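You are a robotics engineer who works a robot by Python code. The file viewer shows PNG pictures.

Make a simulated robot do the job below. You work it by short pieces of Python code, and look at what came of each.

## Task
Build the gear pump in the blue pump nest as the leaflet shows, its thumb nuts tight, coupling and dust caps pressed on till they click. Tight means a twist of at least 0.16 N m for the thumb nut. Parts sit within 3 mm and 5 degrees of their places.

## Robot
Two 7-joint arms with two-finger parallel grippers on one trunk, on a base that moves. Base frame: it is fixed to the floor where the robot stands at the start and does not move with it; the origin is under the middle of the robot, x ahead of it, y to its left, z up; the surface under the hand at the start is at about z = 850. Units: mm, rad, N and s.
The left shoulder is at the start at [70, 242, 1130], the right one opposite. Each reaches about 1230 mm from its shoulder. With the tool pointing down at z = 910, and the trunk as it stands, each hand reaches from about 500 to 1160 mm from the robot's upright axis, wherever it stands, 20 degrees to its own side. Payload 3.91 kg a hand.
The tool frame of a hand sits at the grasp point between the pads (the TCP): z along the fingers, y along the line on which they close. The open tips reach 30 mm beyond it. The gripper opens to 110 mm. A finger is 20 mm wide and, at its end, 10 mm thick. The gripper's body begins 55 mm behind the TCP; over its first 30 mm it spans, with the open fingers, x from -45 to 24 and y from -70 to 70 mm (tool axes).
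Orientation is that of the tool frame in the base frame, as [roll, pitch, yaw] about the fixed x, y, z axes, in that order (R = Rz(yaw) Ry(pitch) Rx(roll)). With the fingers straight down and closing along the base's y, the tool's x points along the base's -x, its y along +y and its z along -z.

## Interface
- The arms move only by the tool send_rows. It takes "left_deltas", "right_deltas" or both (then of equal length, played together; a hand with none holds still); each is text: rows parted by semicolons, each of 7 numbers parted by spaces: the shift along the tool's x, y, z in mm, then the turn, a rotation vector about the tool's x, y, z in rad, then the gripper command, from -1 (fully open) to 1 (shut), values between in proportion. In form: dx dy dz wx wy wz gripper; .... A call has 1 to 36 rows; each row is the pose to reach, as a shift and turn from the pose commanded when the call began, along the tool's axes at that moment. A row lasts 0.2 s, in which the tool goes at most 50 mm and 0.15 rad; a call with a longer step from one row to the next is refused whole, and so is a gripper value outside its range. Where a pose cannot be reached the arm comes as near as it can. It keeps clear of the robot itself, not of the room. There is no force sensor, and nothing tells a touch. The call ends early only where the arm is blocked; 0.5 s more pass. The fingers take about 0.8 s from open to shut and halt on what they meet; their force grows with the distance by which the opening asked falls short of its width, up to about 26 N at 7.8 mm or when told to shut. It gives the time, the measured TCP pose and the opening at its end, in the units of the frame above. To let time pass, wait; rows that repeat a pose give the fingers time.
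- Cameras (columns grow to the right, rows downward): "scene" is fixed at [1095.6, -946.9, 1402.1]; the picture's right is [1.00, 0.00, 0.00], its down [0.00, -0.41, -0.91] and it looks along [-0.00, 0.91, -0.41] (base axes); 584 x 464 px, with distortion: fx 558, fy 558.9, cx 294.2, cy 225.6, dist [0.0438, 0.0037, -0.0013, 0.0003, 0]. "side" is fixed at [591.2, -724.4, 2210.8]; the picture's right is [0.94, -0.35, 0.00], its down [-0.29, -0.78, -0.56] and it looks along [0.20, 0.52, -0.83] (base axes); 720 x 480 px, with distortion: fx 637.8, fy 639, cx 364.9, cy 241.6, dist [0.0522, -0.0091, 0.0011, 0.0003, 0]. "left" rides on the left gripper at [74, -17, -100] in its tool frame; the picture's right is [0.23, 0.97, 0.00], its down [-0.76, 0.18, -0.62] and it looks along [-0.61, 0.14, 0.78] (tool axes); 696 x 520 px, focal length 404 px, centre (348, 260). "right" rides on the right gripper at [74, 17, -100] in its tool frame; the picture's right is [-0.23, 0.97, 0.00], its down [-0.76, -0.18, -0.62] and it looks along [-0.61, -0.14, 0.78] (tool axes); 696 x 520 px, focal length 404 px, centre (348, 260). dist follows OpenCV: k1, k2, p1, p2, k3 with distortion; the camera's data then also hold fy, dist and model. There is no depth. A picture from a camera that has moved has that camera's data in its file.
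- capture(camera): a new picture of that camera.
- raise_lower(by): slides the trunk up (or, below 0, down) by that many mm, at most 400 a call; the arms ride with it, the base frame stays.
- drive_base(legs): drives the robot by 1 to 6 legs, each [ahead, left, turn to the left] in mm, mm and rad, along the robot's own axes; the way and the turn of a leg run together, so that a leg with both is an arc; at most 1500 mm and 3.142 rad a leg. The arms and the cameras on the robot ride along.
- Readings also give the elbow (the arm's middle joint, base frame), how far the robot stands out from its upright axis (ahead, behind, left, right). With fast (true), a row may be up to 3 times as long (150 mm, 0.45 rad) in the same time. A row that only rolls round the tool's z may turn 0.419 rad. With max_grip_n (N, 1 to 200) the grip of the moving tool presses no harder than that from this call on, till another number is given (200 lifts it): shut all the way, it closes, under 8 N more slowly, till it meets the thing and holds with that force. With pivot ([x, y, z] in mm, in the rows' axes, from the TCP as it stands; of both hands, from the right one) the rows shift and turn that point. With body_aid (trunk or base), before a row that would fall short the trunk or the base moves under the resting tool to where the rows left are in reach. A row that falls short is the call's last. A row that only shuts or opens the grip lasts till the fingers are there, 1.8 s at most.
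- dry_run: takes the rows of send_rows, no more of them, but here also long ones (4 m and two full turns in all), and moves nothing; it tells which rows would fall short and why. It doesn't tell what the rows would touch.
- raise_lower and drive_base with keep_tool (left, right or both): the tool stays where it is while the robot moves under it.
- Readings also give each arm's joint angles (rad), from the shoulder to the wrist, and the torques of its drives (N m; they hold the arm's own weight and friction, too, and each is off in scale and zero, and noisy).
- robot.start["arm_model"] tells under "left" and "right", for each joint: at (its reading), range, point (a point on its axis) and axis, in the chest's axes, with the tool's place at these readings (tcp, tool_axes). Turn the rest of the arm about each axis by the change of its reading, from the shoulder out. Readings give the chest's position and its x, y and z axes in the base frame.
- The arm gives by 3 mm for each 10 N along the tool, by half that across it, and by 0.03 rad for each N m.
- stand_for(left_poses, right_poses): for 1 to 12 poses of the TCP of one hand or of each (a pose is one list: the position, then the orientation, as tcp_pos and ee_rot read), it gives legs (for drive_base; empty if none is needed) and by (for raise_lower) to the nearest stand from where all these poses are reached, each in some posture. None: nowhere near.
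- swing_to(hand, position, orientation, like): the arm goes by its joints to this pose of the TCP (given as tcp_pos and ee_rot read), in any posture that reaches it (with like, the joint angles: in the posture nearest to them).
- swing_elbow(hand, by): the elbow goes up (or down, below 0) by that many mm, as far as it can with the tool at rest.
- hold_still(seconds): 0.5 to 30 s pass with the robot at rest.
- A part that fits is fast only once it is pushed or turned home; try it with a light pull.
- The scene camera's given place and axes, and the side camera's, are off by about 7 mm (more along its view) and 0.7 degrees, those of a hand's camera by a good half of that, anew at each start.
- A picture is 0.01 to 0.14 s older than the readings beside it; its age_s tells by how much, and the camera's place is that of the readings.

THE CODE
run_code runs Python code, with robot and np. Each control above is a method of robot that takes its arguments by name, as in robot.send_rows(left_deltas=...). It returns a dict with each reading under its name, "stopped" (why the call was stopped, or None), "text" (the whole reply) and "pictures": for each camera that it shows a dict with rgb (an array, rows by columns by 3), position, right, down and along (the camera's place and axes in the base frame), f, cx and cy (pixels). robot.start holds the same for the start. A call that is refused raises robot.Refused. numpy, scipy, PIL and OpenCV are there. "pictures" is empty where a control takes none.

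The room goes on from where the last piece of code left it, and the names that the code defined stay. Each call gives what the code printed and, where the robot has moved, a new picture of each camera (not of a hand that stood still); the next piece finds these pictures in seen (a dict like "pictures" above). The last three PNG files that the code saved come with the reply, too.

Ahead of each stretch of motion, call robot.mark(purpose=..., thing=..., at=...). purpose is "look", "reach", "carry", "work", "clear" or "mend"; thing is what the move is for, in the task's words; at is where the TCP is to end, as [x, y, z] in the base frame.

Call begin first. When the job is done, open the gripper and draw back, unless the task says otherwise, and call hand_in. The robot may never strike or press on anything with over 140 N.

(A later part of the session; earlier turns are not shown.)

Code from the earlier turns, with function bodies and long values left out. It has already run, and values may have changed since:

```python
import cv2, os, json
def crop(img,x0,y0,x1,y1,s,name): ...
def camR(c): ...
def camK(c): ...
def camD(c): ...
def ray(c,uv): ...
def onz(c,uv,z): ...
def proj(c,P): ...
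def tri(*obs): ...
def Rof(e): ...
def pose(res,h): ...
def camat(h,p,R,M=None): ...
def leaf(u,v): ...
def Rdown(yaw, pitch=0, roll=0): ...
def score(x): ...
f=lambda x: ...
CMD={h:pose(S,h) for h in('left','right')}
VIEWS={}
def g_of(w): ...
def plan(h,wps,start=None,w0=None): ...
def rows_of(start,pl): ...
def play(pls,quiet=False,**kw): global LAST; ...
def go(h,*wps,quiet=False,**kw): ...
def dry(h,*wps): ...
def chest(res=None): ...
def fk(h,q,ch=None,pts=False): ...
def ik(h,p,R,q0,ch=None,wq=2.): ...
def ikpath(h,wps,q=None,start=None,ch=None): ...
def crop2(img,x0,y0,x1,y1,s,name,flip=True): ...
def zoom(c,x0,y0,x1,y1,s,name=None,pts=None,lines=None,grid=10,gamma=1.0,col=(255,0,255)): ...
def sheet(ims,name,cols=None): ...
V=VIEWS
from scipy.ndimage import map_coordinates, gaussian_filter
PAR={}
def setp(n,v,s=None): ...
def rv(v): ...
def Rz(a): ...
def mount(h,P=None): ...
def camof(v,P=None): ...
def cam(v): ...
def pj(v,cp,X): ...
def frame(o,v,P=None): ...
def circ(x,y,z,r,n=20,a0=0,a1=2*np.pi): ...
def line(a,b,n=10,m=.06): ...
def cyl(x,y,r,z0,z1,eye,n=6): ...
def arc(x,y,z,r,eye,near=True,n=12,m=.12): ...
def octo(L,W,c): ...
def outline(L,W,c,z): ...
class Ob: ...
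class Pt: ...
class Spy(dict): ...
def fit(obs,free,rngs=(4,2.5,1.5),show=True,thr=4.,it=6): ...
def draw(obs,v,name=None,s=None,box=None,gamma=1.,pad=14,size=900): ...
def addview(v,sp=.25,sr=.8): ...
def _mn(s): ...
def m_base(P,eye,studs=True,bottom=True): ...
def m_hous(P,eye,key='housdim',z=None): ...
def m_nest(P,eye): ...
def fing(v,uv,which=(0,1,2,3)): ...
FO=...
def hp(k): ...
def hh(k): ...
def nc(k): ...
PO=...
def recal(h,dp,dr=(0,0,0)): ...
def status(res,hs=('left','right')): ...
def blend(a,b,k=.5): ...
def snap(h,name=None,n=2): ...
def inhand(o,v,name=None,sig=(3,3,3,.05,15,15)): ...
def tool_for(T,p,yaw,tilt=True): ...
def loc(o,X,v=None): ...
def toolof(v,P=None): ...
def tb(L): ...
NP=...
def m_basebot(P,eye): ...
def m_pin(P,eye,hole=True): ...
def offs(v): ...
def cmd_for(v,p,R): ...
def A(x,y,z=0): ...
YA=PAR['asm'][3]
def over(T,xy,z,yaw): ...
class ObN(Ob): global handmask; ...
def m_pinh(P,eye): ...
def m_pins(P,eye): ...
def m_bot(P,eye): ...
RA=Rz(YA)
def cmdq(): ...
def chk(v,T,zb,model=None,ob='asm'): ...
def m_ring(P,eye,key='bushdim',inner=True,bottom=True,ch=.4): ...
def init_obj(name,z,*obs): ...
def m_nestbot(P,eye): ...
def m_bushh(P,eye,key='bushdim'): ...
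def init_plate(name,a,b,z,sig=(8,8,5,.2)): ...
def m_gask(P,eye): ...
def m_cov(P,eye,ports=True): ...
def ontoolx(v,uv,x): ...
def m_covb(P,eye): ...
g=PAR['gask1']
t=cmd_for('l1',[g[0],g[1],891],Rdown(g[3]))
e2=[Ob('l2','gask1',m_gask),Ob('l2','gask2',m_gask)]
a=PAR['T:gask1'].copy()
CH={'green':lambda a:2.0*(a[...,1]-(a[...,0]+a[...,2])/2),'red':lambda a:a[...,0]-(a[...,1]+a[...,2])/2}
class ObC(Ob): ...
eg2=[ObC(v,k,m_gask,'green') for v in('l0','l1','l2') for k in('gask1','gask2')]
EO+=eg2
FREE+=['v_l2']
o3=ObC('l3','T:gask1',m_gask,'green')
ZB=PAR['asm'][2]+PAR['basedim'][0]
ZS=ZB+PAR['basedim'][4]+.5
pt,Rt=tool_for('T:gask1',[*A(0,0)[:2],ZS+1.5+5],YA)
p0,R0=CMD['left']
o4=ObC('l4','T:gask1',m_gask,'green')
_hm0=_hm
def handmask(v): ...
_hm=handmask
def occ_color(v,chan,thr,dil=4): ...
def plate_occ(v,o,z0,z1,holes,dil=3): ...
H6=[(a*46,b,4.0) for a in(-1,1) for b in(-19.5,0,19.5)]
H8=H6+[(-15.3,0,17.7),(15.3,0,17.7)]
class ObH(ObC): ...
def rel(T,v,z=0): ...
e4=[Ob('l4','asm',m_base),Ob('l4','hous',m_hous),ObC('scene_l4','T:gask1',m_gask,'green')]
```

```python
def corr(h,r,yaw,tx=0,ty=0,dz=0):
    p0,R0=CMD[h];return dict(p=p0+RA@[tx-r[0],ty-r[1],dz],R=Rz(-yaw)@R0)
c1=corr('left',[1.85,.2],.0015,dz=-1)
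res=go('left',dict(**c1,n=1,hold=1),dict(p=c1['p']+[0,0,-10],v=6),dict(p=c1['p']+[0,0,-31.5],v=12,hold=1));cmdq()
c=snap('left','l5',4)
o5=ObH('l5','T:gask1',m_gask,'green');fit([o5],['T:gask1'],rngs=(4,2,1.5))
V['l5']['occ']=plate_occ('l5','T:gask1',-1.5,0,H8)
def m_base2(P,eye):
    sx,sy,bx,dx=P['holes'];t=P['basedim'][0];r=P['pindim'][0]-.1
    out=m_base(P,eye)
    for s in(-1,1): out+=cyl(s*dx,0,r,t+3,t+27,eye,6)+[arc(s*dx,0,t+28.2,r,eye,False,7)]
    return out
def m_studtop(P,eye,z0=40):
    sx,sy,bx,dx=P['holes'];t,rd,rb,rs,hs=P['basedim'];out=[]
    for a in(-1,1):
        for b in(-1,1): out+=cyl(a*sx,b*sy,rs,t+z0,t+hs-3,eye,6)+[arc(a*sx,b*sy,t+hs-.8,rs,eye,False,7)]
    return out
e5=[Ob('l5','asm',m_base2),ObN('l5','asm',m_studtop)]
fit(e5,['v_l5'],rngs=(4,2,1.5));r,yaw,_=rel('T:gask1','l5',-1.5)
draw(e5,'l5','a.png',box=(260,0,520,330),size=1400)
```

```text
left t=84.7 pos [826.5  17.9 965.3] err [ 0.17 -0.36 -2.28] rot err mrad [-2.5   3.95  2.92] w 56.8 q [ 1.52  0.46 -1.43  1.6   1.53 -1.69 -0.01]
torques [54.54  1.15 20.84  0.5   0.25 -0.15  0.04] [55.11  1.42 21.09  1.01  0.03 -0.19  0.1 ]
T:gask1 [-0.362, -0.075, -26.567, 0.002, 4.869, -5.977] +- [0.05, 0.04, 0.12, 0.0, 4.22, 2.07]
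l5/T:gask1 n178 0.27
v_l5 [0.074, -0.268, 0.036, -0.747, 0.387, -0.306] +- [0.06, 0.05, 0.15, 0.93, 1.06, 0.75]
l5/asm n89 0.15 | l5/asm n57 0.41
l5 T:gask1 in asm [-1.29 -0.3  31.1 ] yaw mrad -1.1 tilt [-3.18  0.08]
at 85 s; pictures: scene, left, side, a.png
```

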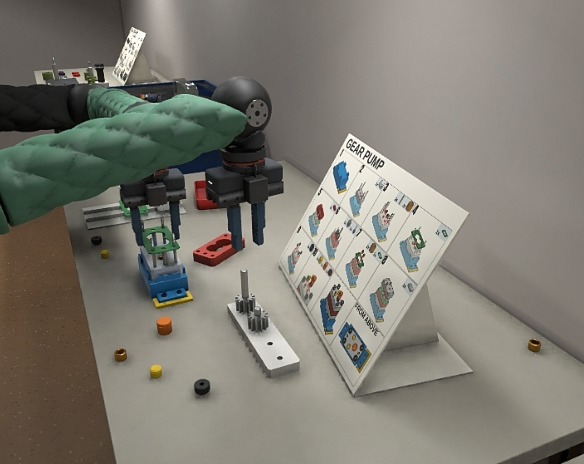

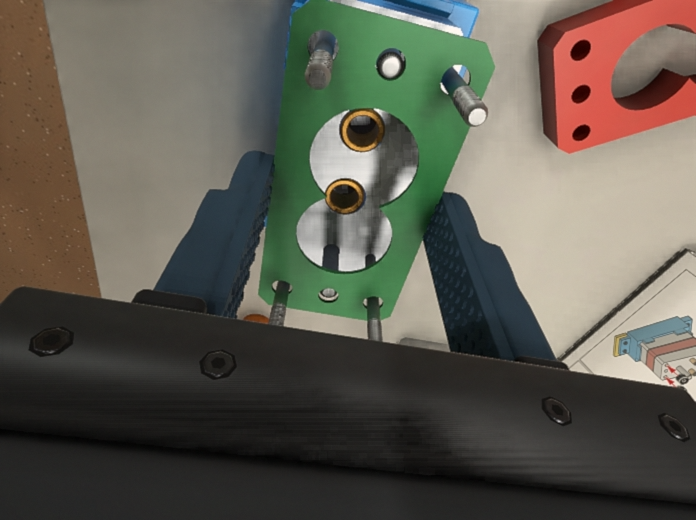

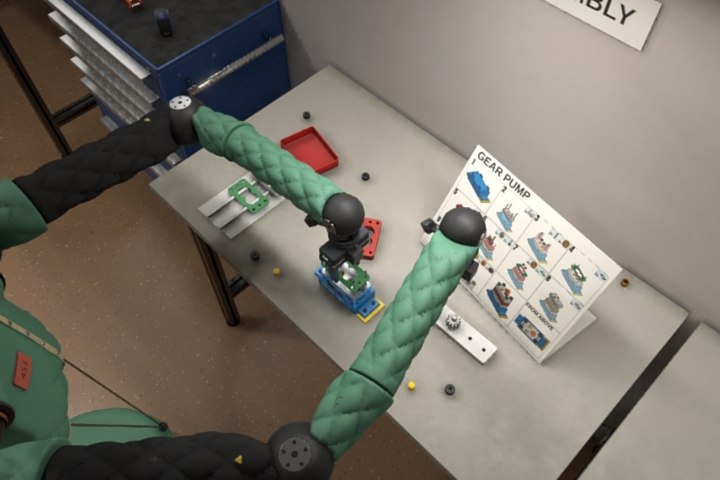

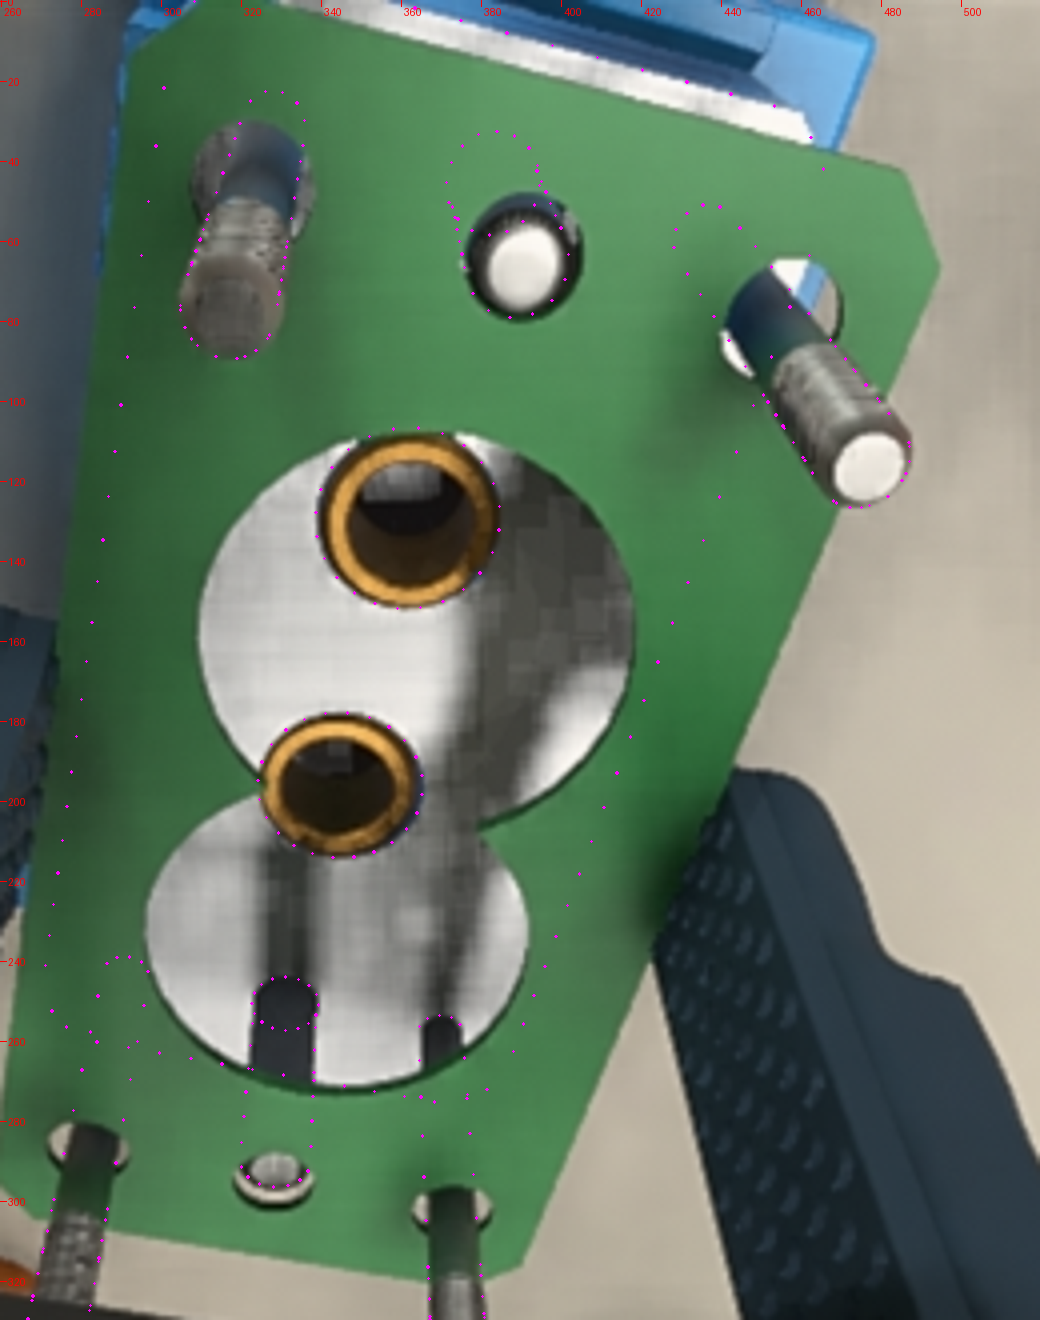

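```python
for uv in((391,66.5),(328.3,292.3)): print(loc('asm',onz(cam('l5'),uv,ZB+28.9)))
c1=corr('left',r,yaw,dz=0);c1['p']=c1['p']+RA@[-.15,0,0]
res=go('left',dict(**c1,n=1,hold=1));cmdq()
def gchk(v,T,t=1.5,chan='green',model=m_gask,holes=H8,amodel=m_base2,z0=40,h='left'):
    c=snap(h,v,3)
    o=ObH(v,T,model,chan) if chan else Ob(v,T,model)
    fit([o],[T],rngs=(4,2,1.5),show=False);print(T,PAR[T])
    V[v]['occ']=plate_occ(v,T,-t,0,holes)
    e=[Ob(v,'asm',amodel)]+([ObN(v,'asm',m_studtop,z0=z0)] if z0 else [])
    fit(e,['v_'+v],rngs=(4,2,1.5),show=False);print('off',offs(v)[0]);r,yaw,tl=rel(T,v,-t);return e,r,yaw
e6,r,yaw=gchk('l6','T:gask1')
draw(e6,'l6','a.png',box=(260,0,520,330),size=1400)
```

```text
[-45.94   0.61  52.57]
[46.65  0.11 52.57]
left t=85.2 pos [826.8  17.2 967.3] err [-0.28 -0.15 -0.28] rot err mrad [-2.5   3.95  1.85] w 56.8 q [ 1.52  0.46 -1.43  1.6   1.53 -1.69 -0.01]
torques [55.11  1.42 21.09  1.01  0.03 -0.19  0.1 ] [54.2   1.4  20.47  0.44  0.03 -0.29  0.1 ]
T:gask1 [ -0.37  -0.09 -26.53   0.     5.46  -5.02]
off [-0.63 -0.86 -0.2 ]
l6 T:gask1 in asm [-0.11 -0.9  32.03] yaw mrad -1.2 tilt [-2.2  -0.52]
at 85 s; pictures: scene, side, a.png
```

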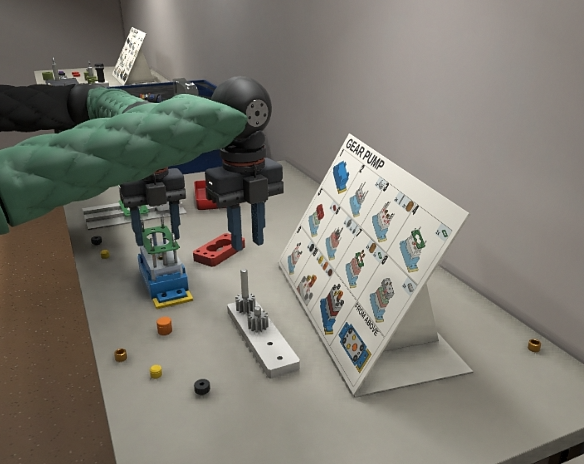

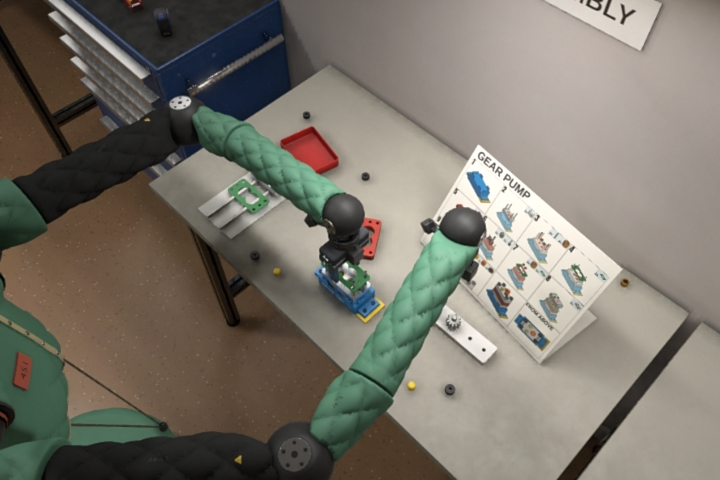

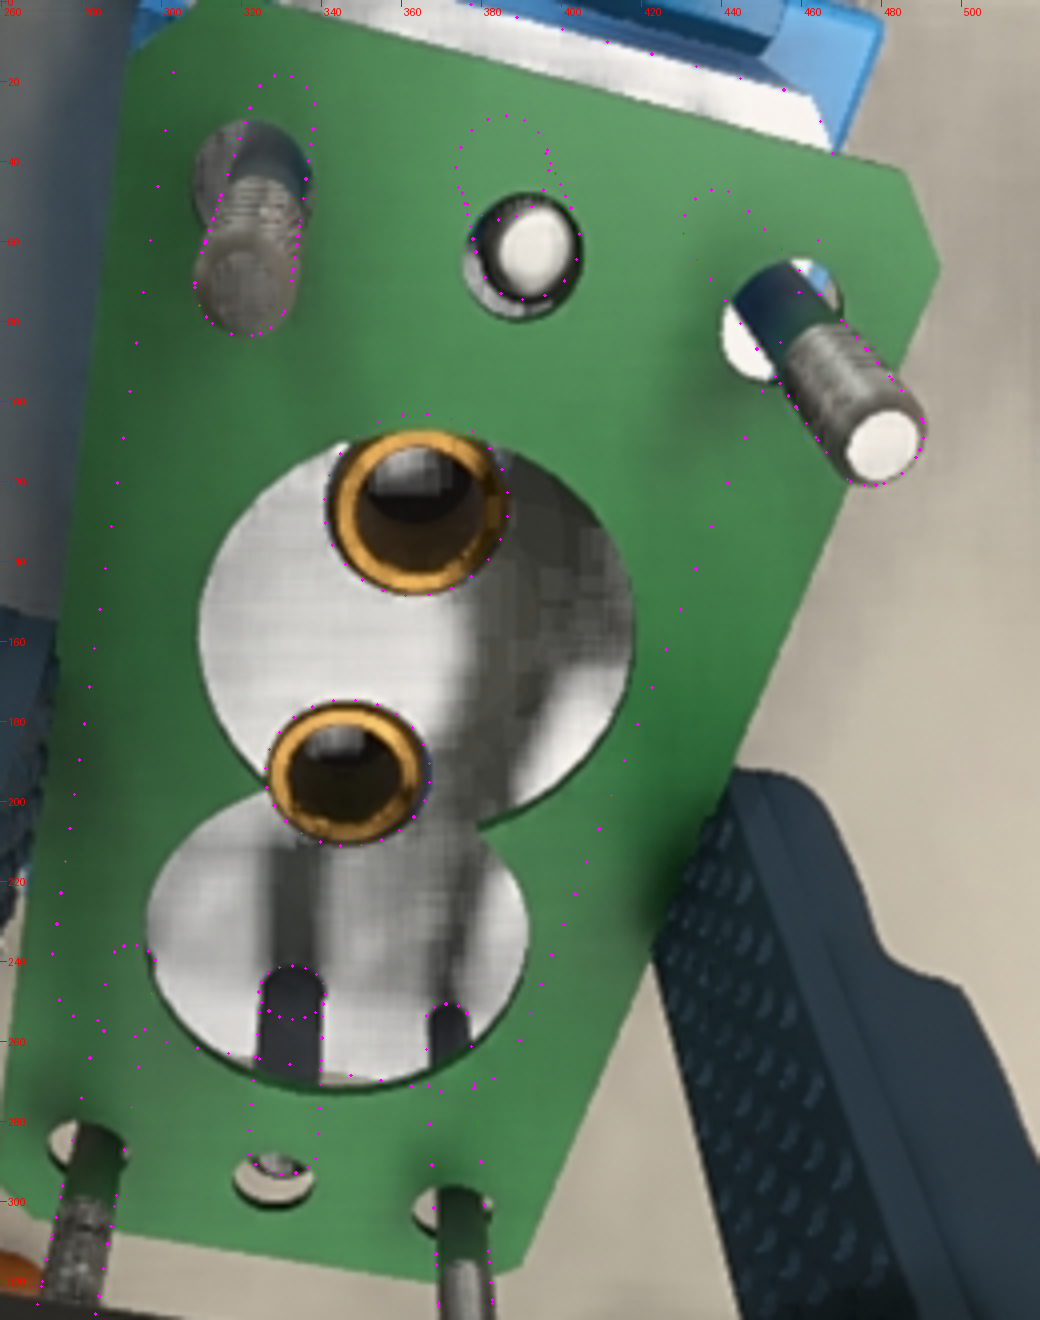

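```python
res=robot.hold_still(seconds=0.6);LAST=res;status(res,['left'])
e6,r,yaw=gchk('l7','T:gask1')
print(res['chest position'],res['chest axes'],res['robot x, y, heading'])
```

```text
left t=85.8 pos [826.8  17.3 967.4] err [-0.28 -0.05 -0.18] rot err mrad [-4.32  3.12  1.85] w 56.8 q [ 1.52  0.46 -1.43  1.6   1.52 -1.69 -0.01]
T:gask1 [ -0.36  -0.08 -26.56   0.     5.65  -5.25]
off [-0.52 -0.72 -0.16]
l7 T:gask1 in asm [-0.17 -0.74 32.05] yaw mrad -1.6 tilt [-2.87 -0.28]
[13.7, 0.8, 1126.2] [[0.9999, 0.0, -0.0124], [0.0, 1.0, 0.0002], [0.0124, -0.0002, 0.9999]] [-2.5, -0.6, -0.001]
at 86 s; pictures: scene, side
```

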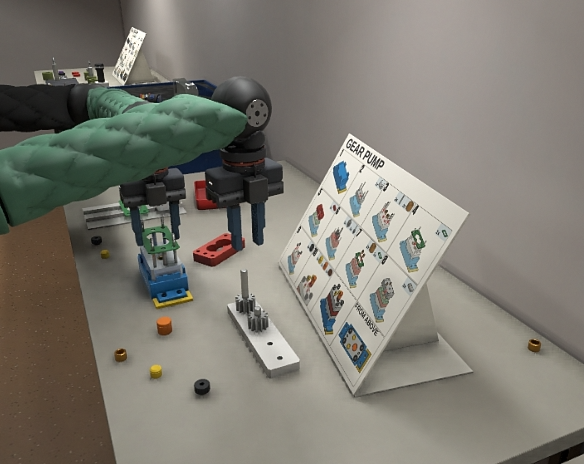

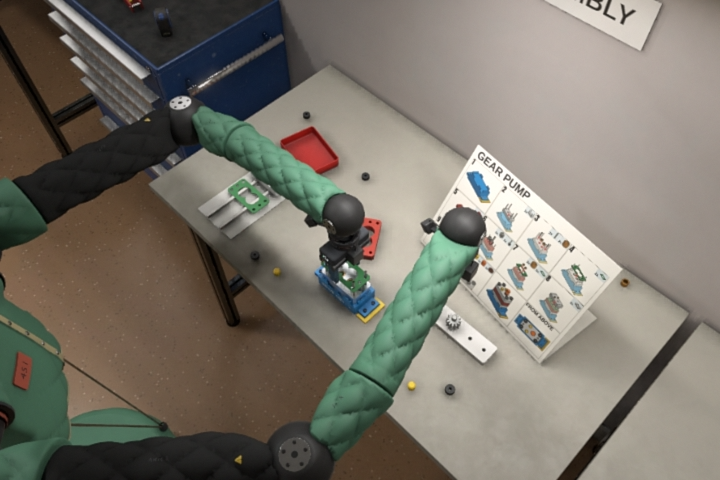

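```python
c1=corr('left',r,yaw+.003,tx=.15,ty=.3,dz=-.5)
res=go('left',dict(**c1,n=1,hold=1),dict(p=c1['p']+[0,0,-7],v=2.5,hold=1));cmdq()
e8,r,yaw=gchk('l8','T:gask1')
draw(e8,'l8','a.png',box=(260,0,520,330),size=1100)
```

```text
left t=87.5 pos [829.3  16.3 960.5] err [ 1.14 -1.2   0.42] rot err mrad [-3.08  0.39  3.26] w 56.8 q [ 1.51  0.46 -1.43  1.6   1.52 -1.69 -0.01]
torques [53.97  0.87 20.87  0.59  0.13 -0.22  0.05] [54.38  0.87 20.8   0.97  0.14 -0.22  0.08]
T:gask1 [ -0.36  -0.08 -26.56   0.     4.36  -6.04]
off [ 0.06 -1.52  0.37]
l8 T:gask1 in asm [ 1.11  0.51 25.09] yaw mrad -2.0 tilt [-3.59  0.29]
at 88 s; pictures: scene, left, side, a.png
```

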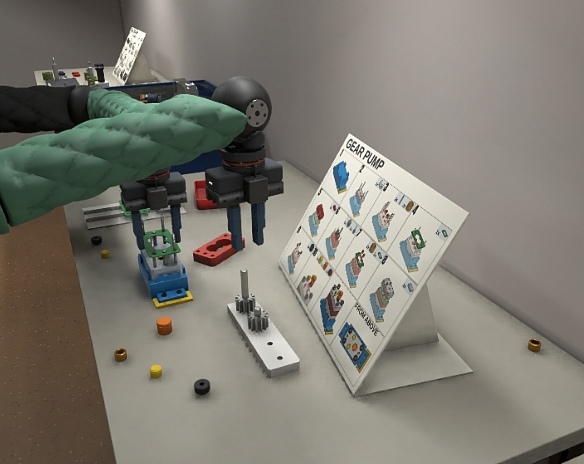

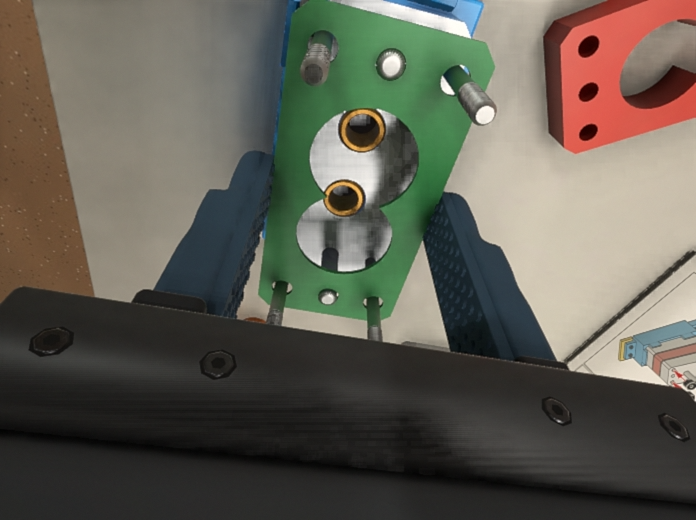

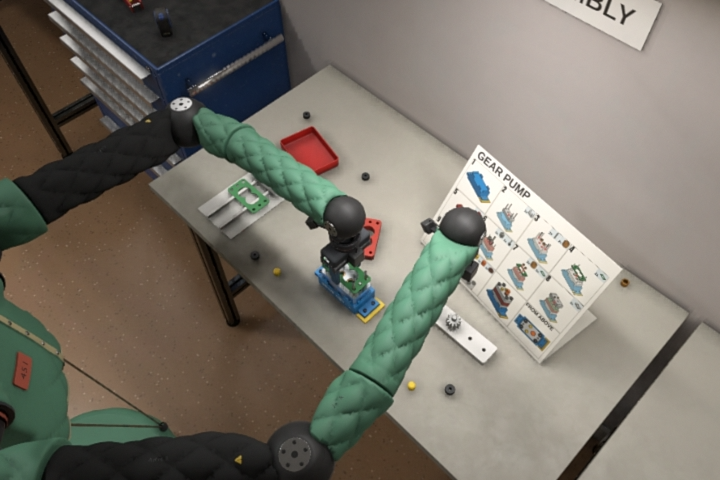

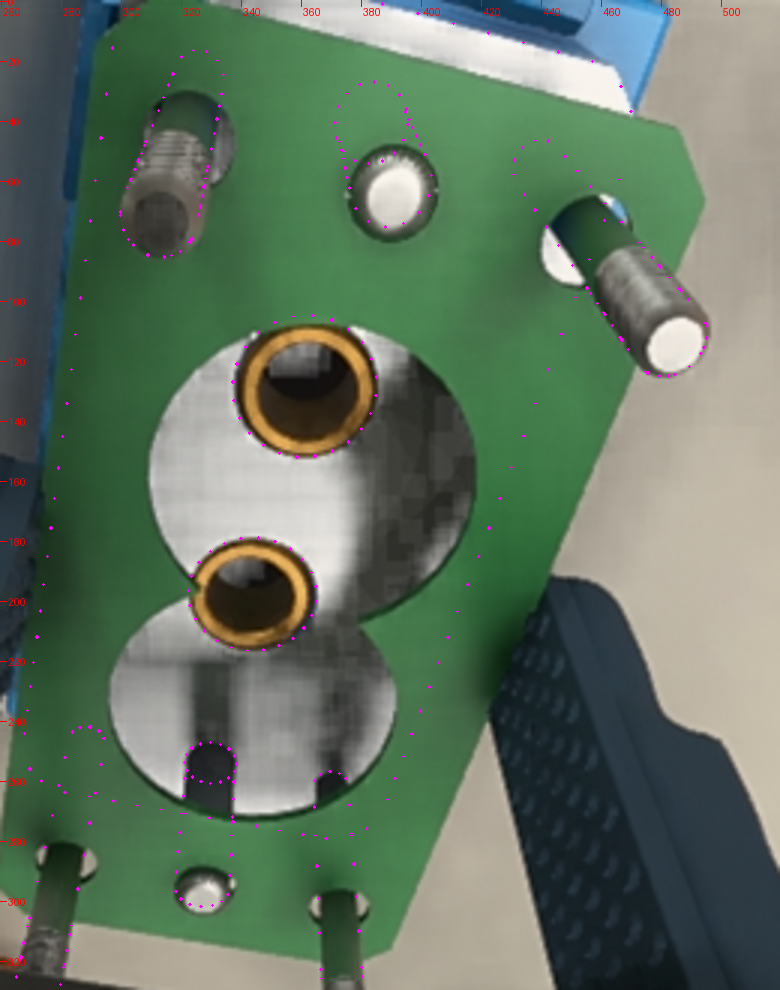

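```python
c1=corr('left',r,yaw,tx=.2,ty=.1,dz=-4)
res=go('left',dict(**c1,v=4),dict(p=c1['p']+[0,0,-17.6],v=5,hold=2));cmdq()
e9_,r,yaw=gchk('l9','T:gask1',z0=20)
if r[2]<5:
    p0,R0=CMD['left']
    robot.mark(purpose='clear',thing='gasket',at=[float(p0[0]),float(p0[1]),1005.])
    res=go('left',dict(w=72,n=1,hold=1),dict(p=p0+[0,0,68],v=30,hold=1))
    c=snap('left','l10',4);snap('scene','scene_l10',3)
    sheet([zoom(V['l10'],260,0,480,250,4),zoom(V['scene_l10'],125,205,205,300,9)],'a.png')
```

```text
left t=89.4 pos [826.6  18.5 940.1] err [-0.81  0.34  1.62] rot err mrad [-3.41  3.53  2.27] w 56.8 q [ 1.49  0.46 -1.44  1.6   1.5  -1.67 -0.01]
torques [54.38  0.87 20.8   0.97  0.14 -0.22  0.08] [53.72  1.07 20.58  1.06  0.1  -0.2   0.04]
T:gask1 [ -0.47  -0.09 -26.49   0.     3.27  -7.23]
off [-0.14 -0.79  0.79]
l9 T:gask1 in asm [-0.66  0.22  3.97] yaw mrad -0.4 tilt [-4.69  1.02]
left t=91.3 pos [ 828.    17.1 1008.3] err [ 0.59 -1.06  1.82] rot err mrad [-1.59  4.36  2.28] w 71.8 q [ 1.55  0.46 -1.4   1.59  1.55 -1.73 -0.01]
at 91 s; pictures: scene, left, side, a.png
```

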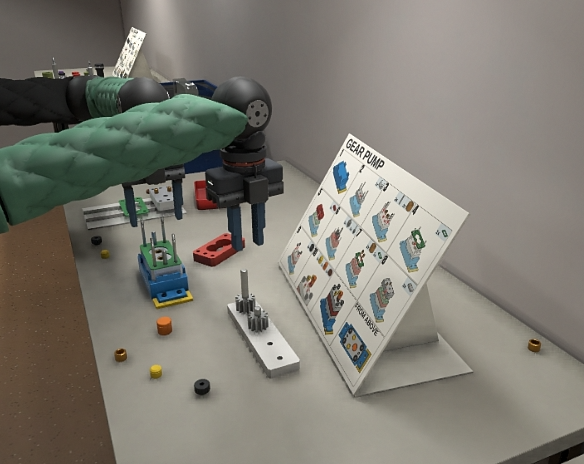

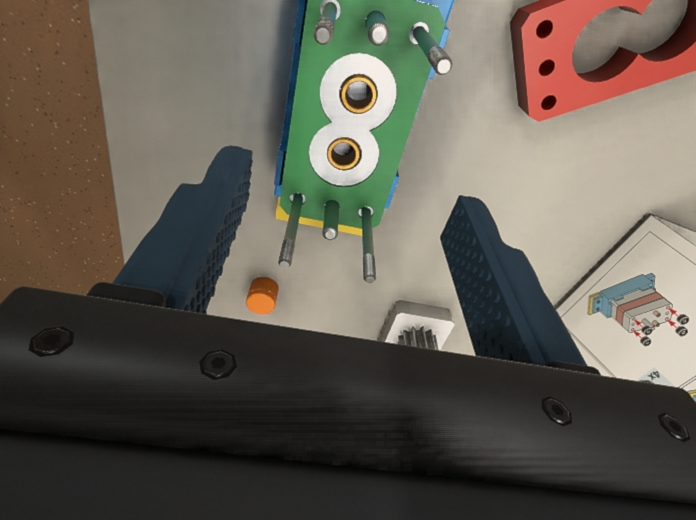

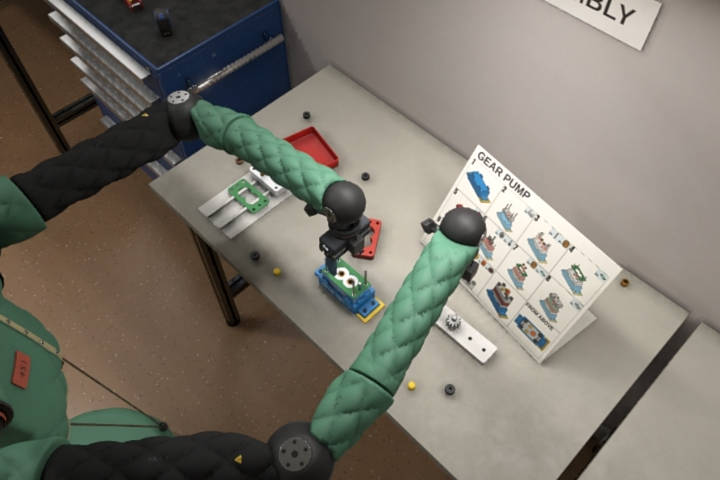

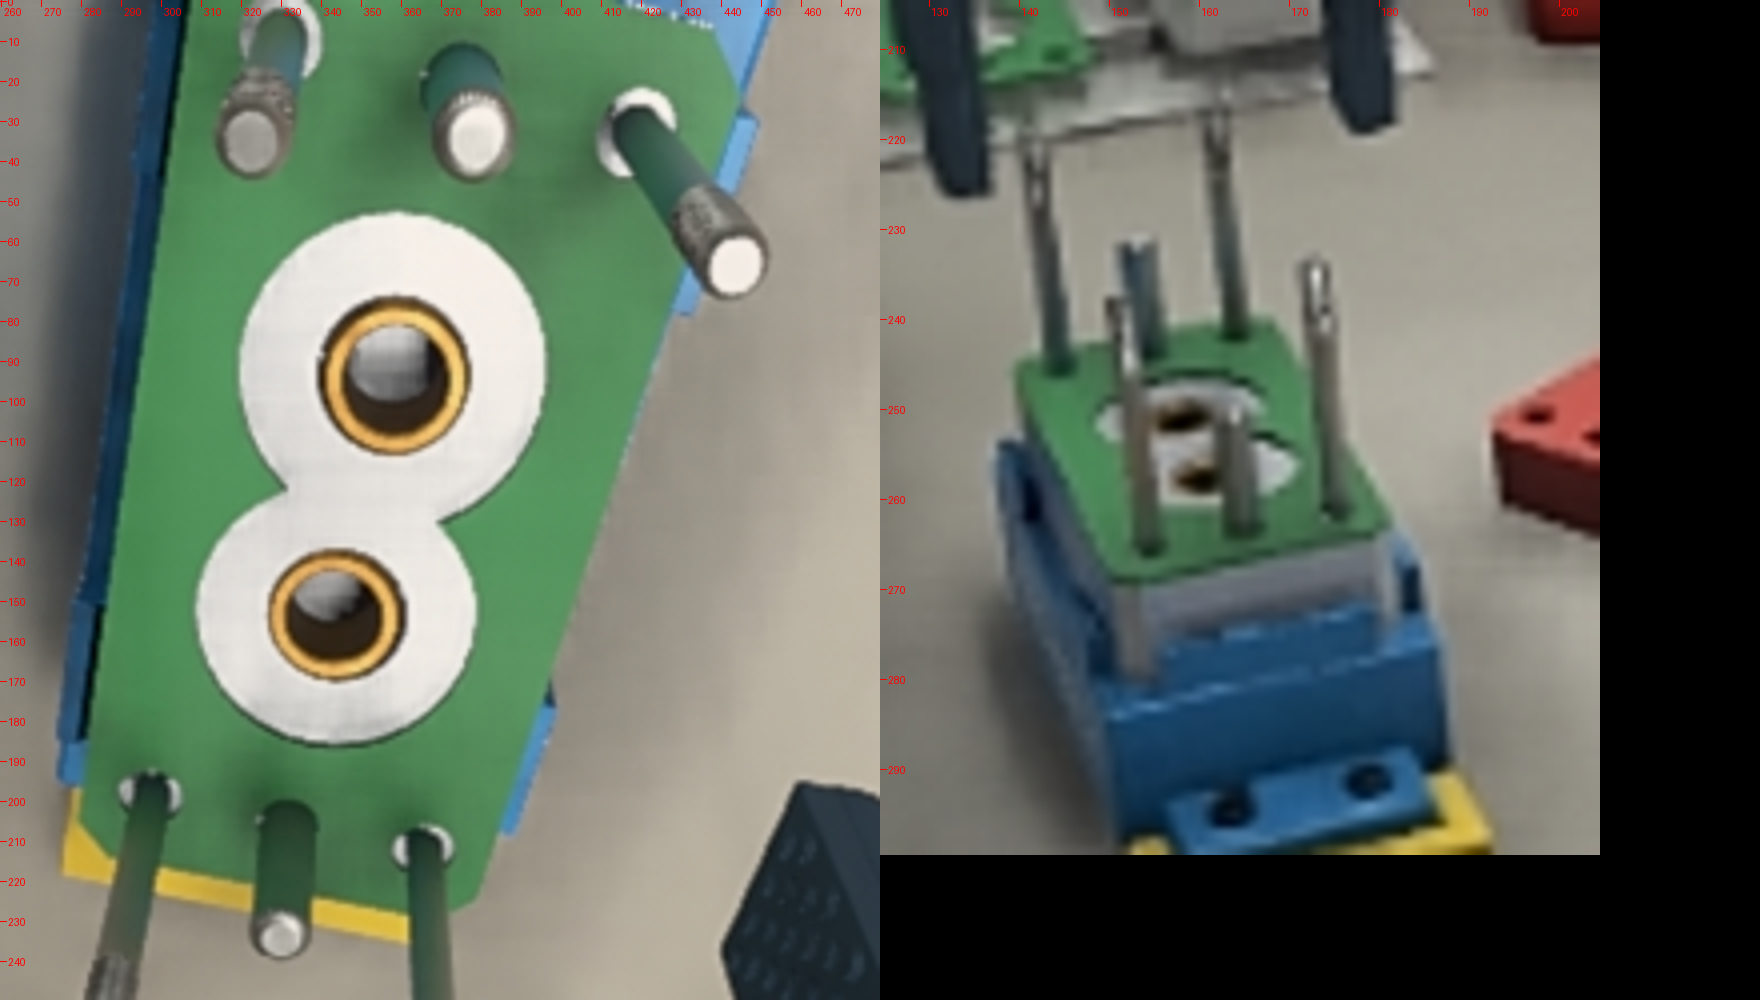

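```python
def m_asm1(P,eye):
    sx,sy,bx,dx=P['holes'];t,rd,rb,rs,hs=P['basedim']
    return [circ(s*bx,0,t,rb,24) for s in(-1,1)]+m_studtop(P,eye,6)
setp('g1',[*A(0,0)[:2],ZB+1.5,YA,0,0],[1,1,2,.02,20,20])
e10=[Ob('l10','asm',m_asm1),ObC('l10','g1',m_gask,'green'),ObC('l10','hous',m_hous,'red'),ObC('l4','hous',m_hous,'red'),e4[0],ObC('l8','hous',m_hous,'red')]+e8
EO+=e10;FREE+=['v_l10','v_l4','v_l8','g1']
fit(e10[:3],['v_l10','g1'],rngs=(4,2),show=False)
fit(FO+PO+EO+NP,FREE,rngs=(2,1.5),show=['m_','g1','v_l','asm','hous'],it=4)
print('gasket in asm',loc('asm',PAR['g1'][:3])-[0,0,PAR['basedim'][0]],offs('l10')[0])
hp_=PAR['hous'];yh=hp_[3]-np.pi
tg=np.array([hp_[0],hp_[1],884.5])+[0,.8,0]
robot.mark(purpose='reach',thing='housing',at=list(map(float,tg)))
res=go('left',dict(p=[880,85,1005],R=Rdown(-1.7),w=76),dict(p=tg+[0,0,60],R=Rdown(yh)),dict(p=tg,v=22,hold=2))
c=snap('left','l11',3)
e11l=[ObC('l11','hous',m_hous,'red')]
fit(e11l,['v_l11'],rngs=(8,4,2))
inhand('hous','l11');print(PAR['T:hous'],offs('l11')[0])
draw(e11l,'l11','a.png',box=(200,0,560,330),size=1100)
```

```text
m_right [-1.074, -0.848, -2.462, -4.55, 1.631, -8.249] +- [0.17, 0.11, 0.3, 0.58, 0.64, 0.58]
m_left [-3.264, -0.789, 2.502, 0.629, -2.105, 0.925] +- [0.2, 0.17, 0.33, 0.97, 0.95, 0.74]
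m_scene [-8.013, 0.301, -3.78, 0.228, 3.053, 6.112] +- [0.97, 1.31, 1.33, 0.94, 0.82, 1.08]
m_side [3.732, 4.038, 2.334, 1.086, 2.405, 2.341] +- [2.42, 2.07, 2.94, 1.94, 1.48, 0.98]
v_l0 [-0.692, 0.545, 0.373, -0.055, 0.893, 0.172] +- [0.58, 0.58, 0.53, 1.39, 1.54, 1.0]
hous [924.377, 135.011, 850.0, 1.007] +- [0.22, 0.17, 0.0, 0.0]
housdim [19.322, 3.995, 3.991, 17.78] +- [0.29, 0.03, 0.05, 0.03]
asm [826.998, 17.234, 883.757, -1.142] +- [0.16, 0.15, 0.2, 0.0]
v_l1 [0.173, -0.181, 0.154, -1.581, -1.03, 1.011] +- [0.3, 0.33, 0.29, 1.13, 1.14, 0.91]
v_l2 [-0.009, -0.182, -0.52, -0.605, 1.732, -0.752] +- [0.28, 0.3, 0.28, 1.09, 1.13, 0.97]
v_l10 [0.546, -0.713, 0.372, 1.08, -0.433, 0.74] +- [0.17, 0.18, 0.24, 1.02, 1.05, 0.84]
v_l4 [0.181, -0.785, 0.045, -0.472, -0.985, -1.686] +- [0.18, 0.19, 0.25, 1.06, 1.1, 0.87]
v_l8 [-0.689, -0.589, 0.543, 0.523, 1.514, 1.464] +- [0.15, 0.16, 0.22, 0.93, 1.0, 0.83]
g1 [826.598, 17.431, 909.483, -1.14, -1.747, -0.547] +- [0.18, 0.18, 0.4, 0.0, 5.64, 8.16]
l2/gask1 n210 0.21 | l2/gask2 n92 0.19 | l10/asm n121 0.17 | l10/g1 n166 0.26 | l10/hous n112 0.09 | l4/hous n109 0.09 | l4/asm n85 0.19 | l8/hous n97 0.15 | l8/asm n75 0.15 | l8/asm n51 0.49 | r5/nest n6 0.25 | r2/nest n12 0.24 | r0/nest n12 0.24 | r7/nest n8 0.25
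gasket in asm [-0.35 -0.28  2.24] [ 0.84 -1.24  1.28]
left t=94.4 pos [924.1 135.  885.6] err [-0.28 -0.81  1.1 ] rot err mrad [ 0.31 -3.26  3.02] w 75.8 q [ 1.45  0.53 -1.46  1.39  1.45 -1.59 -1.28]
v_l11 [-0.281, -0.375, 0.297, -0.313, -0.124, 1.473] +- [0.04, 0.04, 0.08, 1.26, 1.29, 0.7]
l11/hous n195 0.24
[ -0.18   0.31 -35.35   3.14  -1.57  -0.8 ] [-0.42 -0.78  0.85]
at 94 s; pictures: scene, left, side, a.png
```

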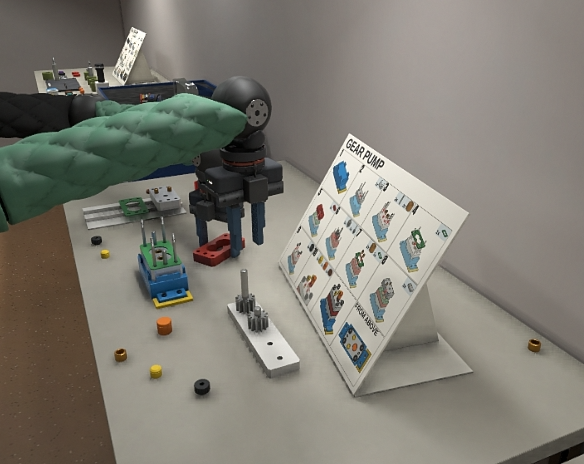

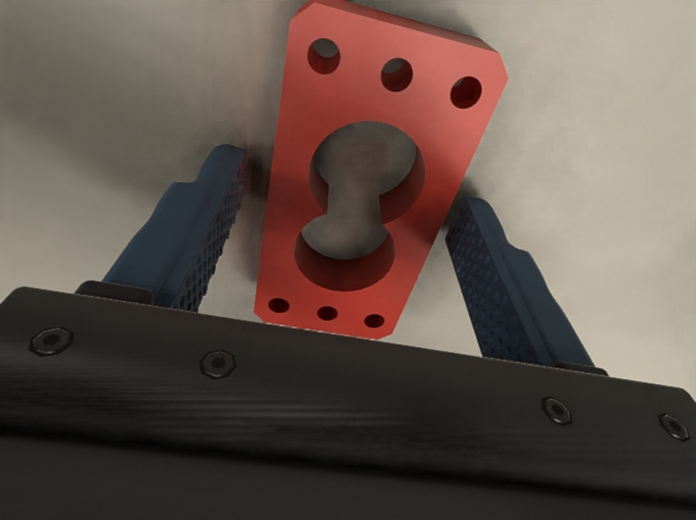

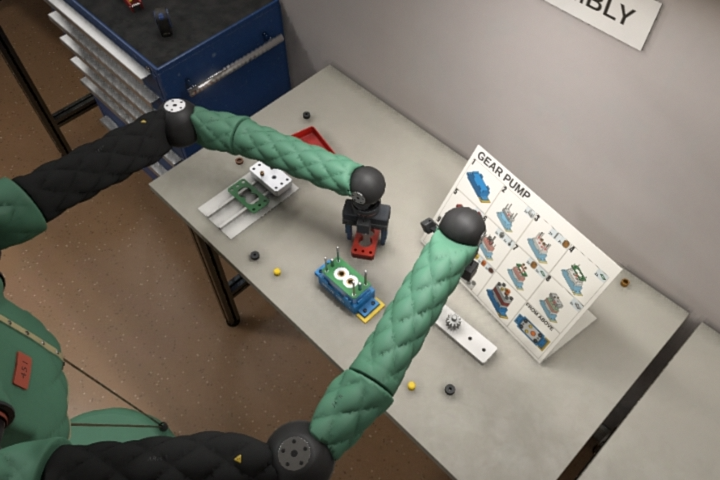

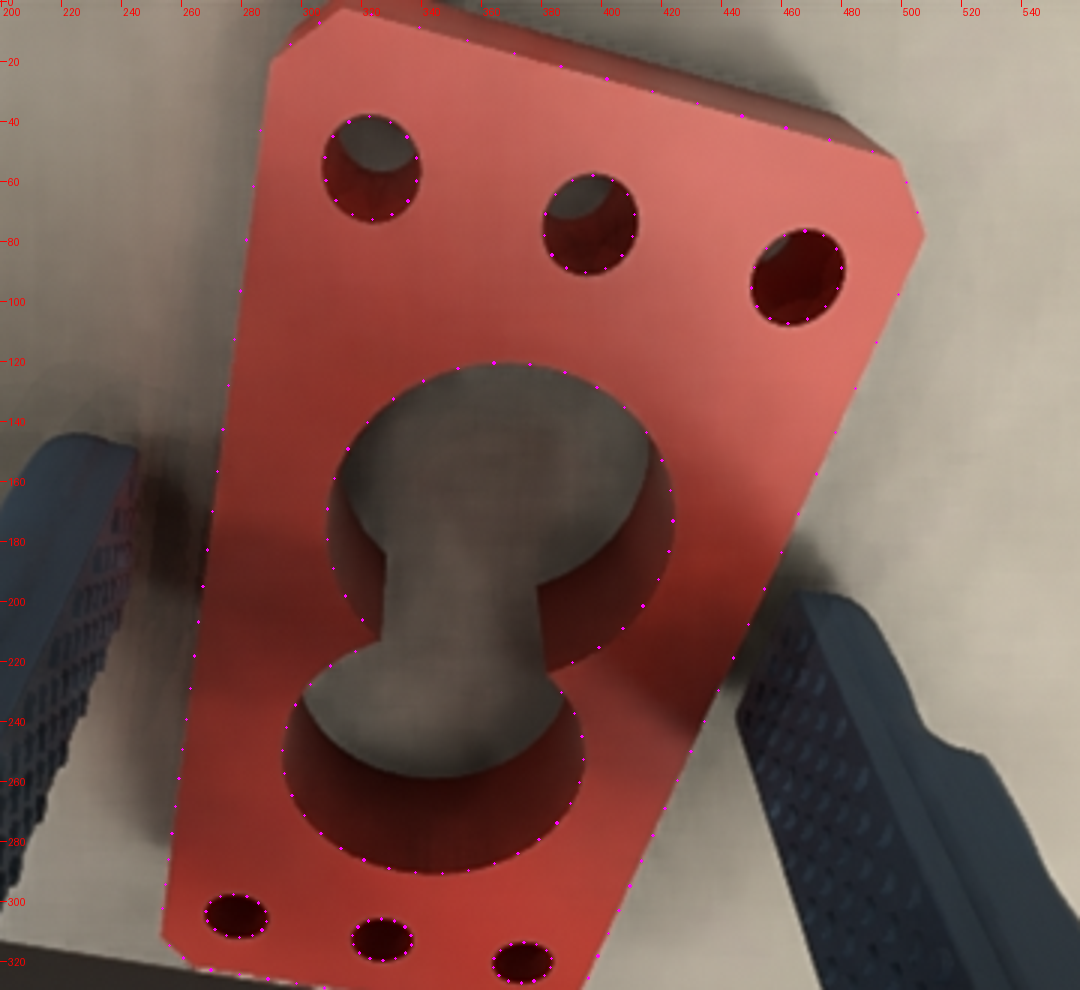

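```python
a=PAR['T:hous'].copy();TH=19.6
setp('T:hous',[a[0],0,a[2]+PAR['housdim'][0],(a[3]+np.pi/2)%np.pi-np.pi/2,a[4],a[5]],(3,3,3,.05,8,8))
res=go('left',dict(w=0,hold=1))
c=snap('left','l12',3)
o=ObC('l12','T:hous',m_gask,'red');fit([o],['T:hous'],rngs=(4,2,1.5))
pt,Rt=tool_for('T:hous',[*A(0,0)[:2],ZS+TH+5],YA);pt=pt-[.4,-1.,.5];print(pt)
robot.mark(purpose='carry',thing='housing',at=[float(pt[0]),float(pt[1]),945.])
p0,R0=CMD['left']
res=go('left',dict(p=p0+[0,0,40],v=25),dict(p=p0+[-5,-5,125],R=Rdown(-1.9)),dict(p=pt+[15,18,16],R=Rdown(YA-.12)),dict(p=pt,R=Rt,v=15,hold=3))
snap('scene','scene_l13',4);V['scene_l13']['tv']='l13'
def m_asm2(P,eye):
    sx,sy,bx,dx=P['holes'];t,rd,rb,rs,hs=P['basedim'];r=P['pindim'][0]-.1
    out=m_asm1(P,eye)+outline(*P['plate'],t+1.5)
    for s in(-1,1): out+=cyl(s*dx,0,r,t+4,t+27,eye,6)+[arc(s*dx,0,t+28.2,r,eye,False,7)]
    return out
e13l,r,yaw=gchk('l13','T:hous',TH,'red',amodel=m_asm2,z0=0)
sheet([draw(e13l,'l13',box=(240,0,520,330),size=1100),draw([Ob('scene_l13','T:hous',m_gask),Ob('scene_l13','asm',m_studtop)],'scene_l13',box=(130,190,190,260),s=12)],'a.png')
```

```text
left t=95.4 pos [923.9 135.4 884.6] err [-0.48 -0.41  0.1 ] rot err mrad [-2.54 -0.28  0.03] w 57.7 q [ 1.45  0.53 -1.46  1.38  1.45 -1.59 -1.29]
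T:hous [0.508, -0.027, -15.334, -0.004, -3.227, 1.527] +- [0.05, 0.03, 0.1, 0.0, 3.35, 1.85]
l12/T:hous n177 0.20
[ 826.35   18.71 1006.55]
left t=98.7 pos [ 828.4   20.1 1006.6] err [2.05 1.39 0.05] rot err mrad [ 2.03  1.63 -1.79] w 57.7 q [ 1.56  0.46 -1.41  1.6   1.55 -1.73 -0.01]
T:hous [  0.55  -0.04 -15.36  -0.    -3.57   0.61]
off [1.02 0.42 0.59]
l13 T:hous in asm [-1.01  1.13 64.93] yaw mrad -1.5 tilt [0.39 0.47]
at 99 s; pictures: scene, left, side, a.png
```

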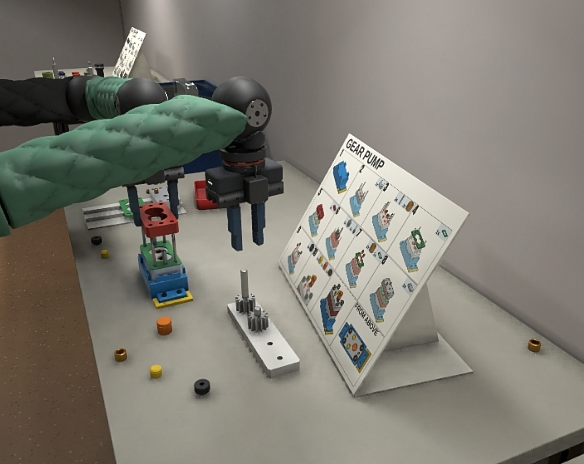

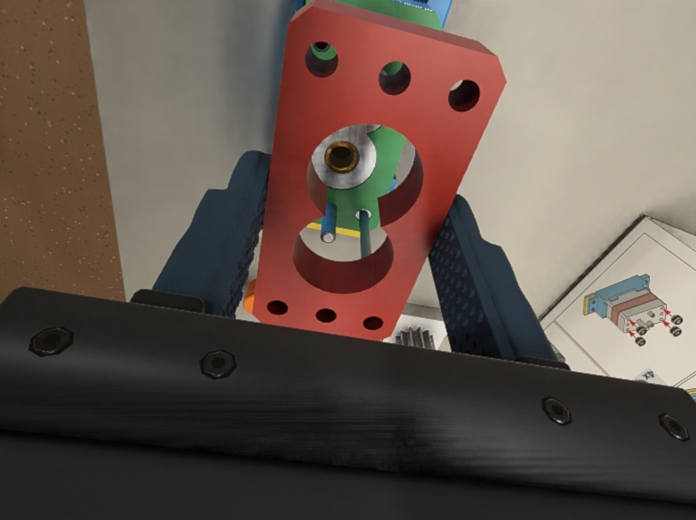

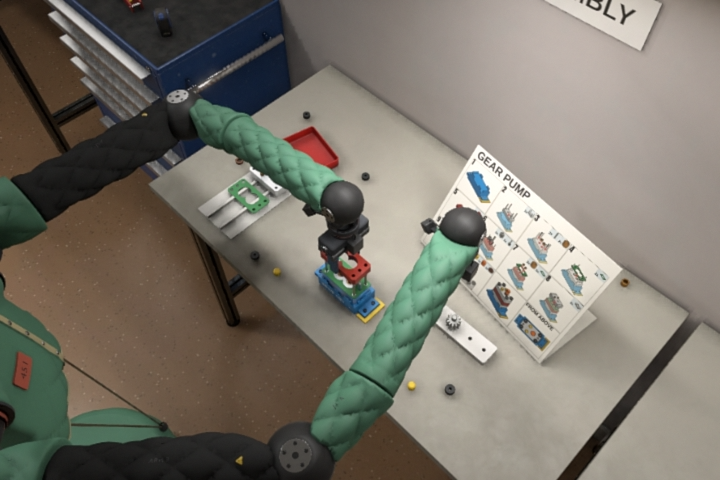

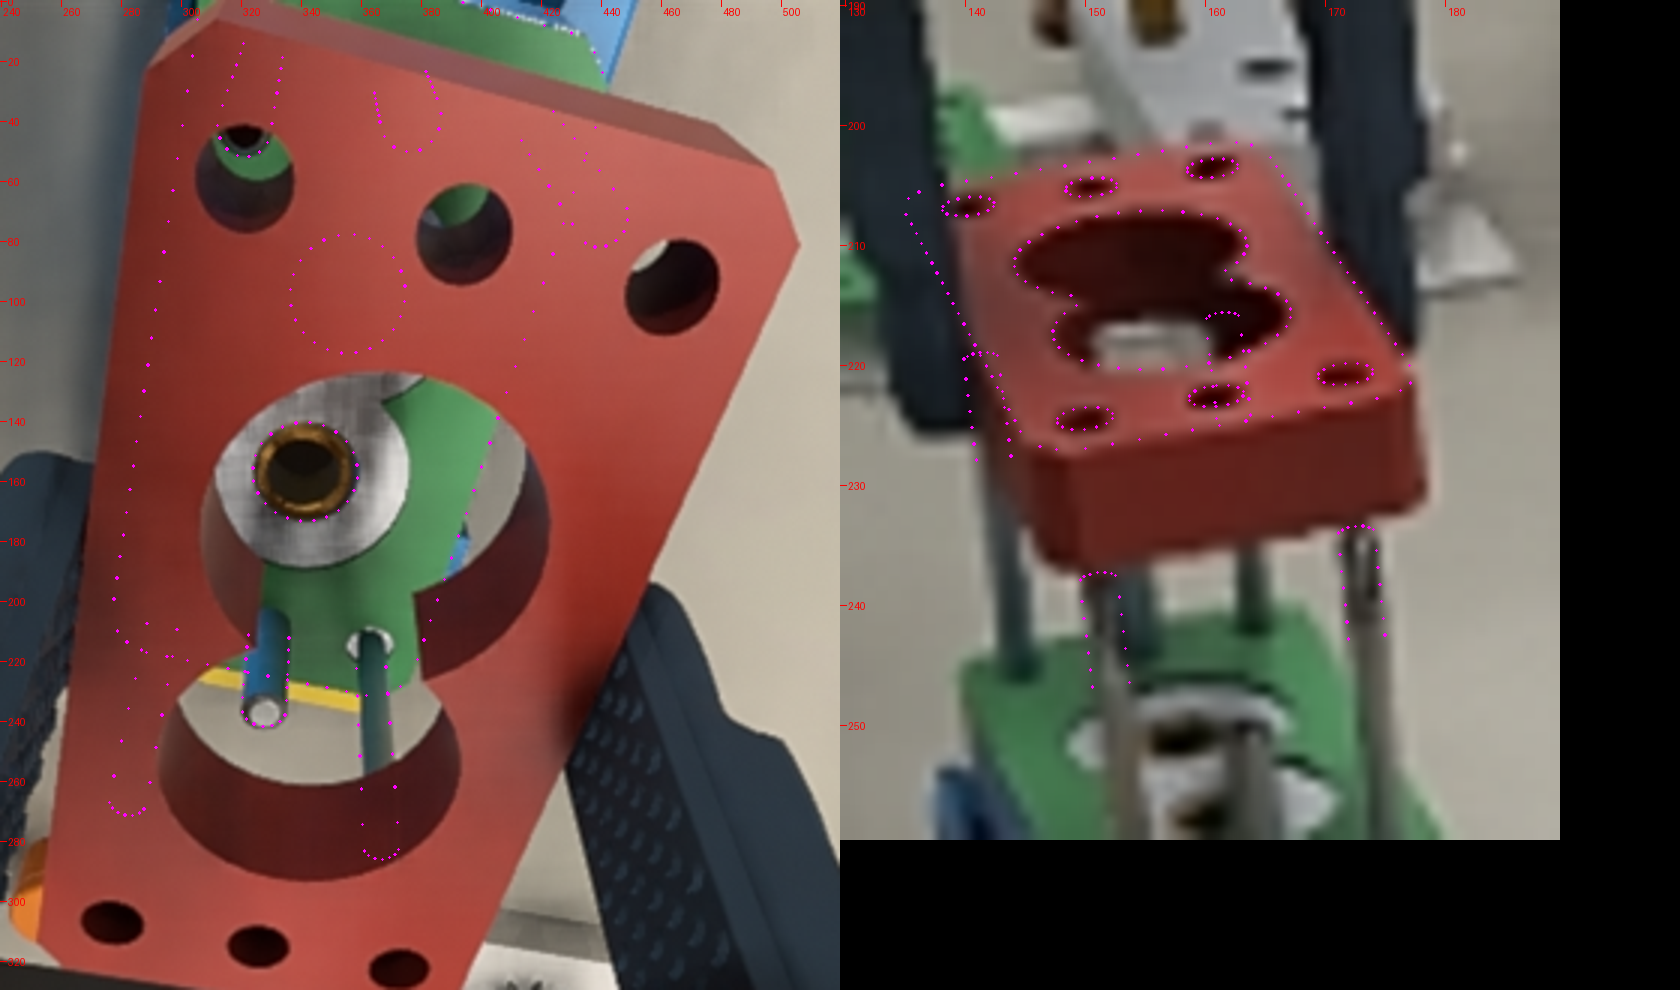

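```python
c1=corr('left',r,yaw,dz=-1)
res=go('left',dict(**c1,n=1,hold=1),dict(p=c1['p']+[0,0,-9],v=5),dict(p=c1['p']+[0,0,-31.5],v=8,hold=3));cmdq()
e14l,r,yaw=gchk('l14','T:hous',TH,'red',amodel=m_asm2,z0=53)
draw(e14l,'l14','a.png',box=(240,0,520,330),size=1300)
```

```text
left t=101.2 pos [825.8  17.9 974.2] err [0.05 0.58 0.15] rot err mrad [ 2.03  1.64 -1.29] w 57.7 q [ 1.52  0.46 -1.42  1.61  1.52 -1.7   0.  ]
torques [55.93  1.15 21.61  0.39  0.14 -0.19  0.02] [56.18 -0.21 21.78  1.18  0.32 -0.19  0.08]
T:hous [  0.59  -0.   -15.37  -0.    -5.4    1.58]
off [-0.22  0.11  0.76]
l14 T:hous in asm [-0.25 -1.27 32.59] yaw mrad -0.9 tilt [2.16 2.7 ]
at 101 s; pictures: scene, left, side, a.png
```

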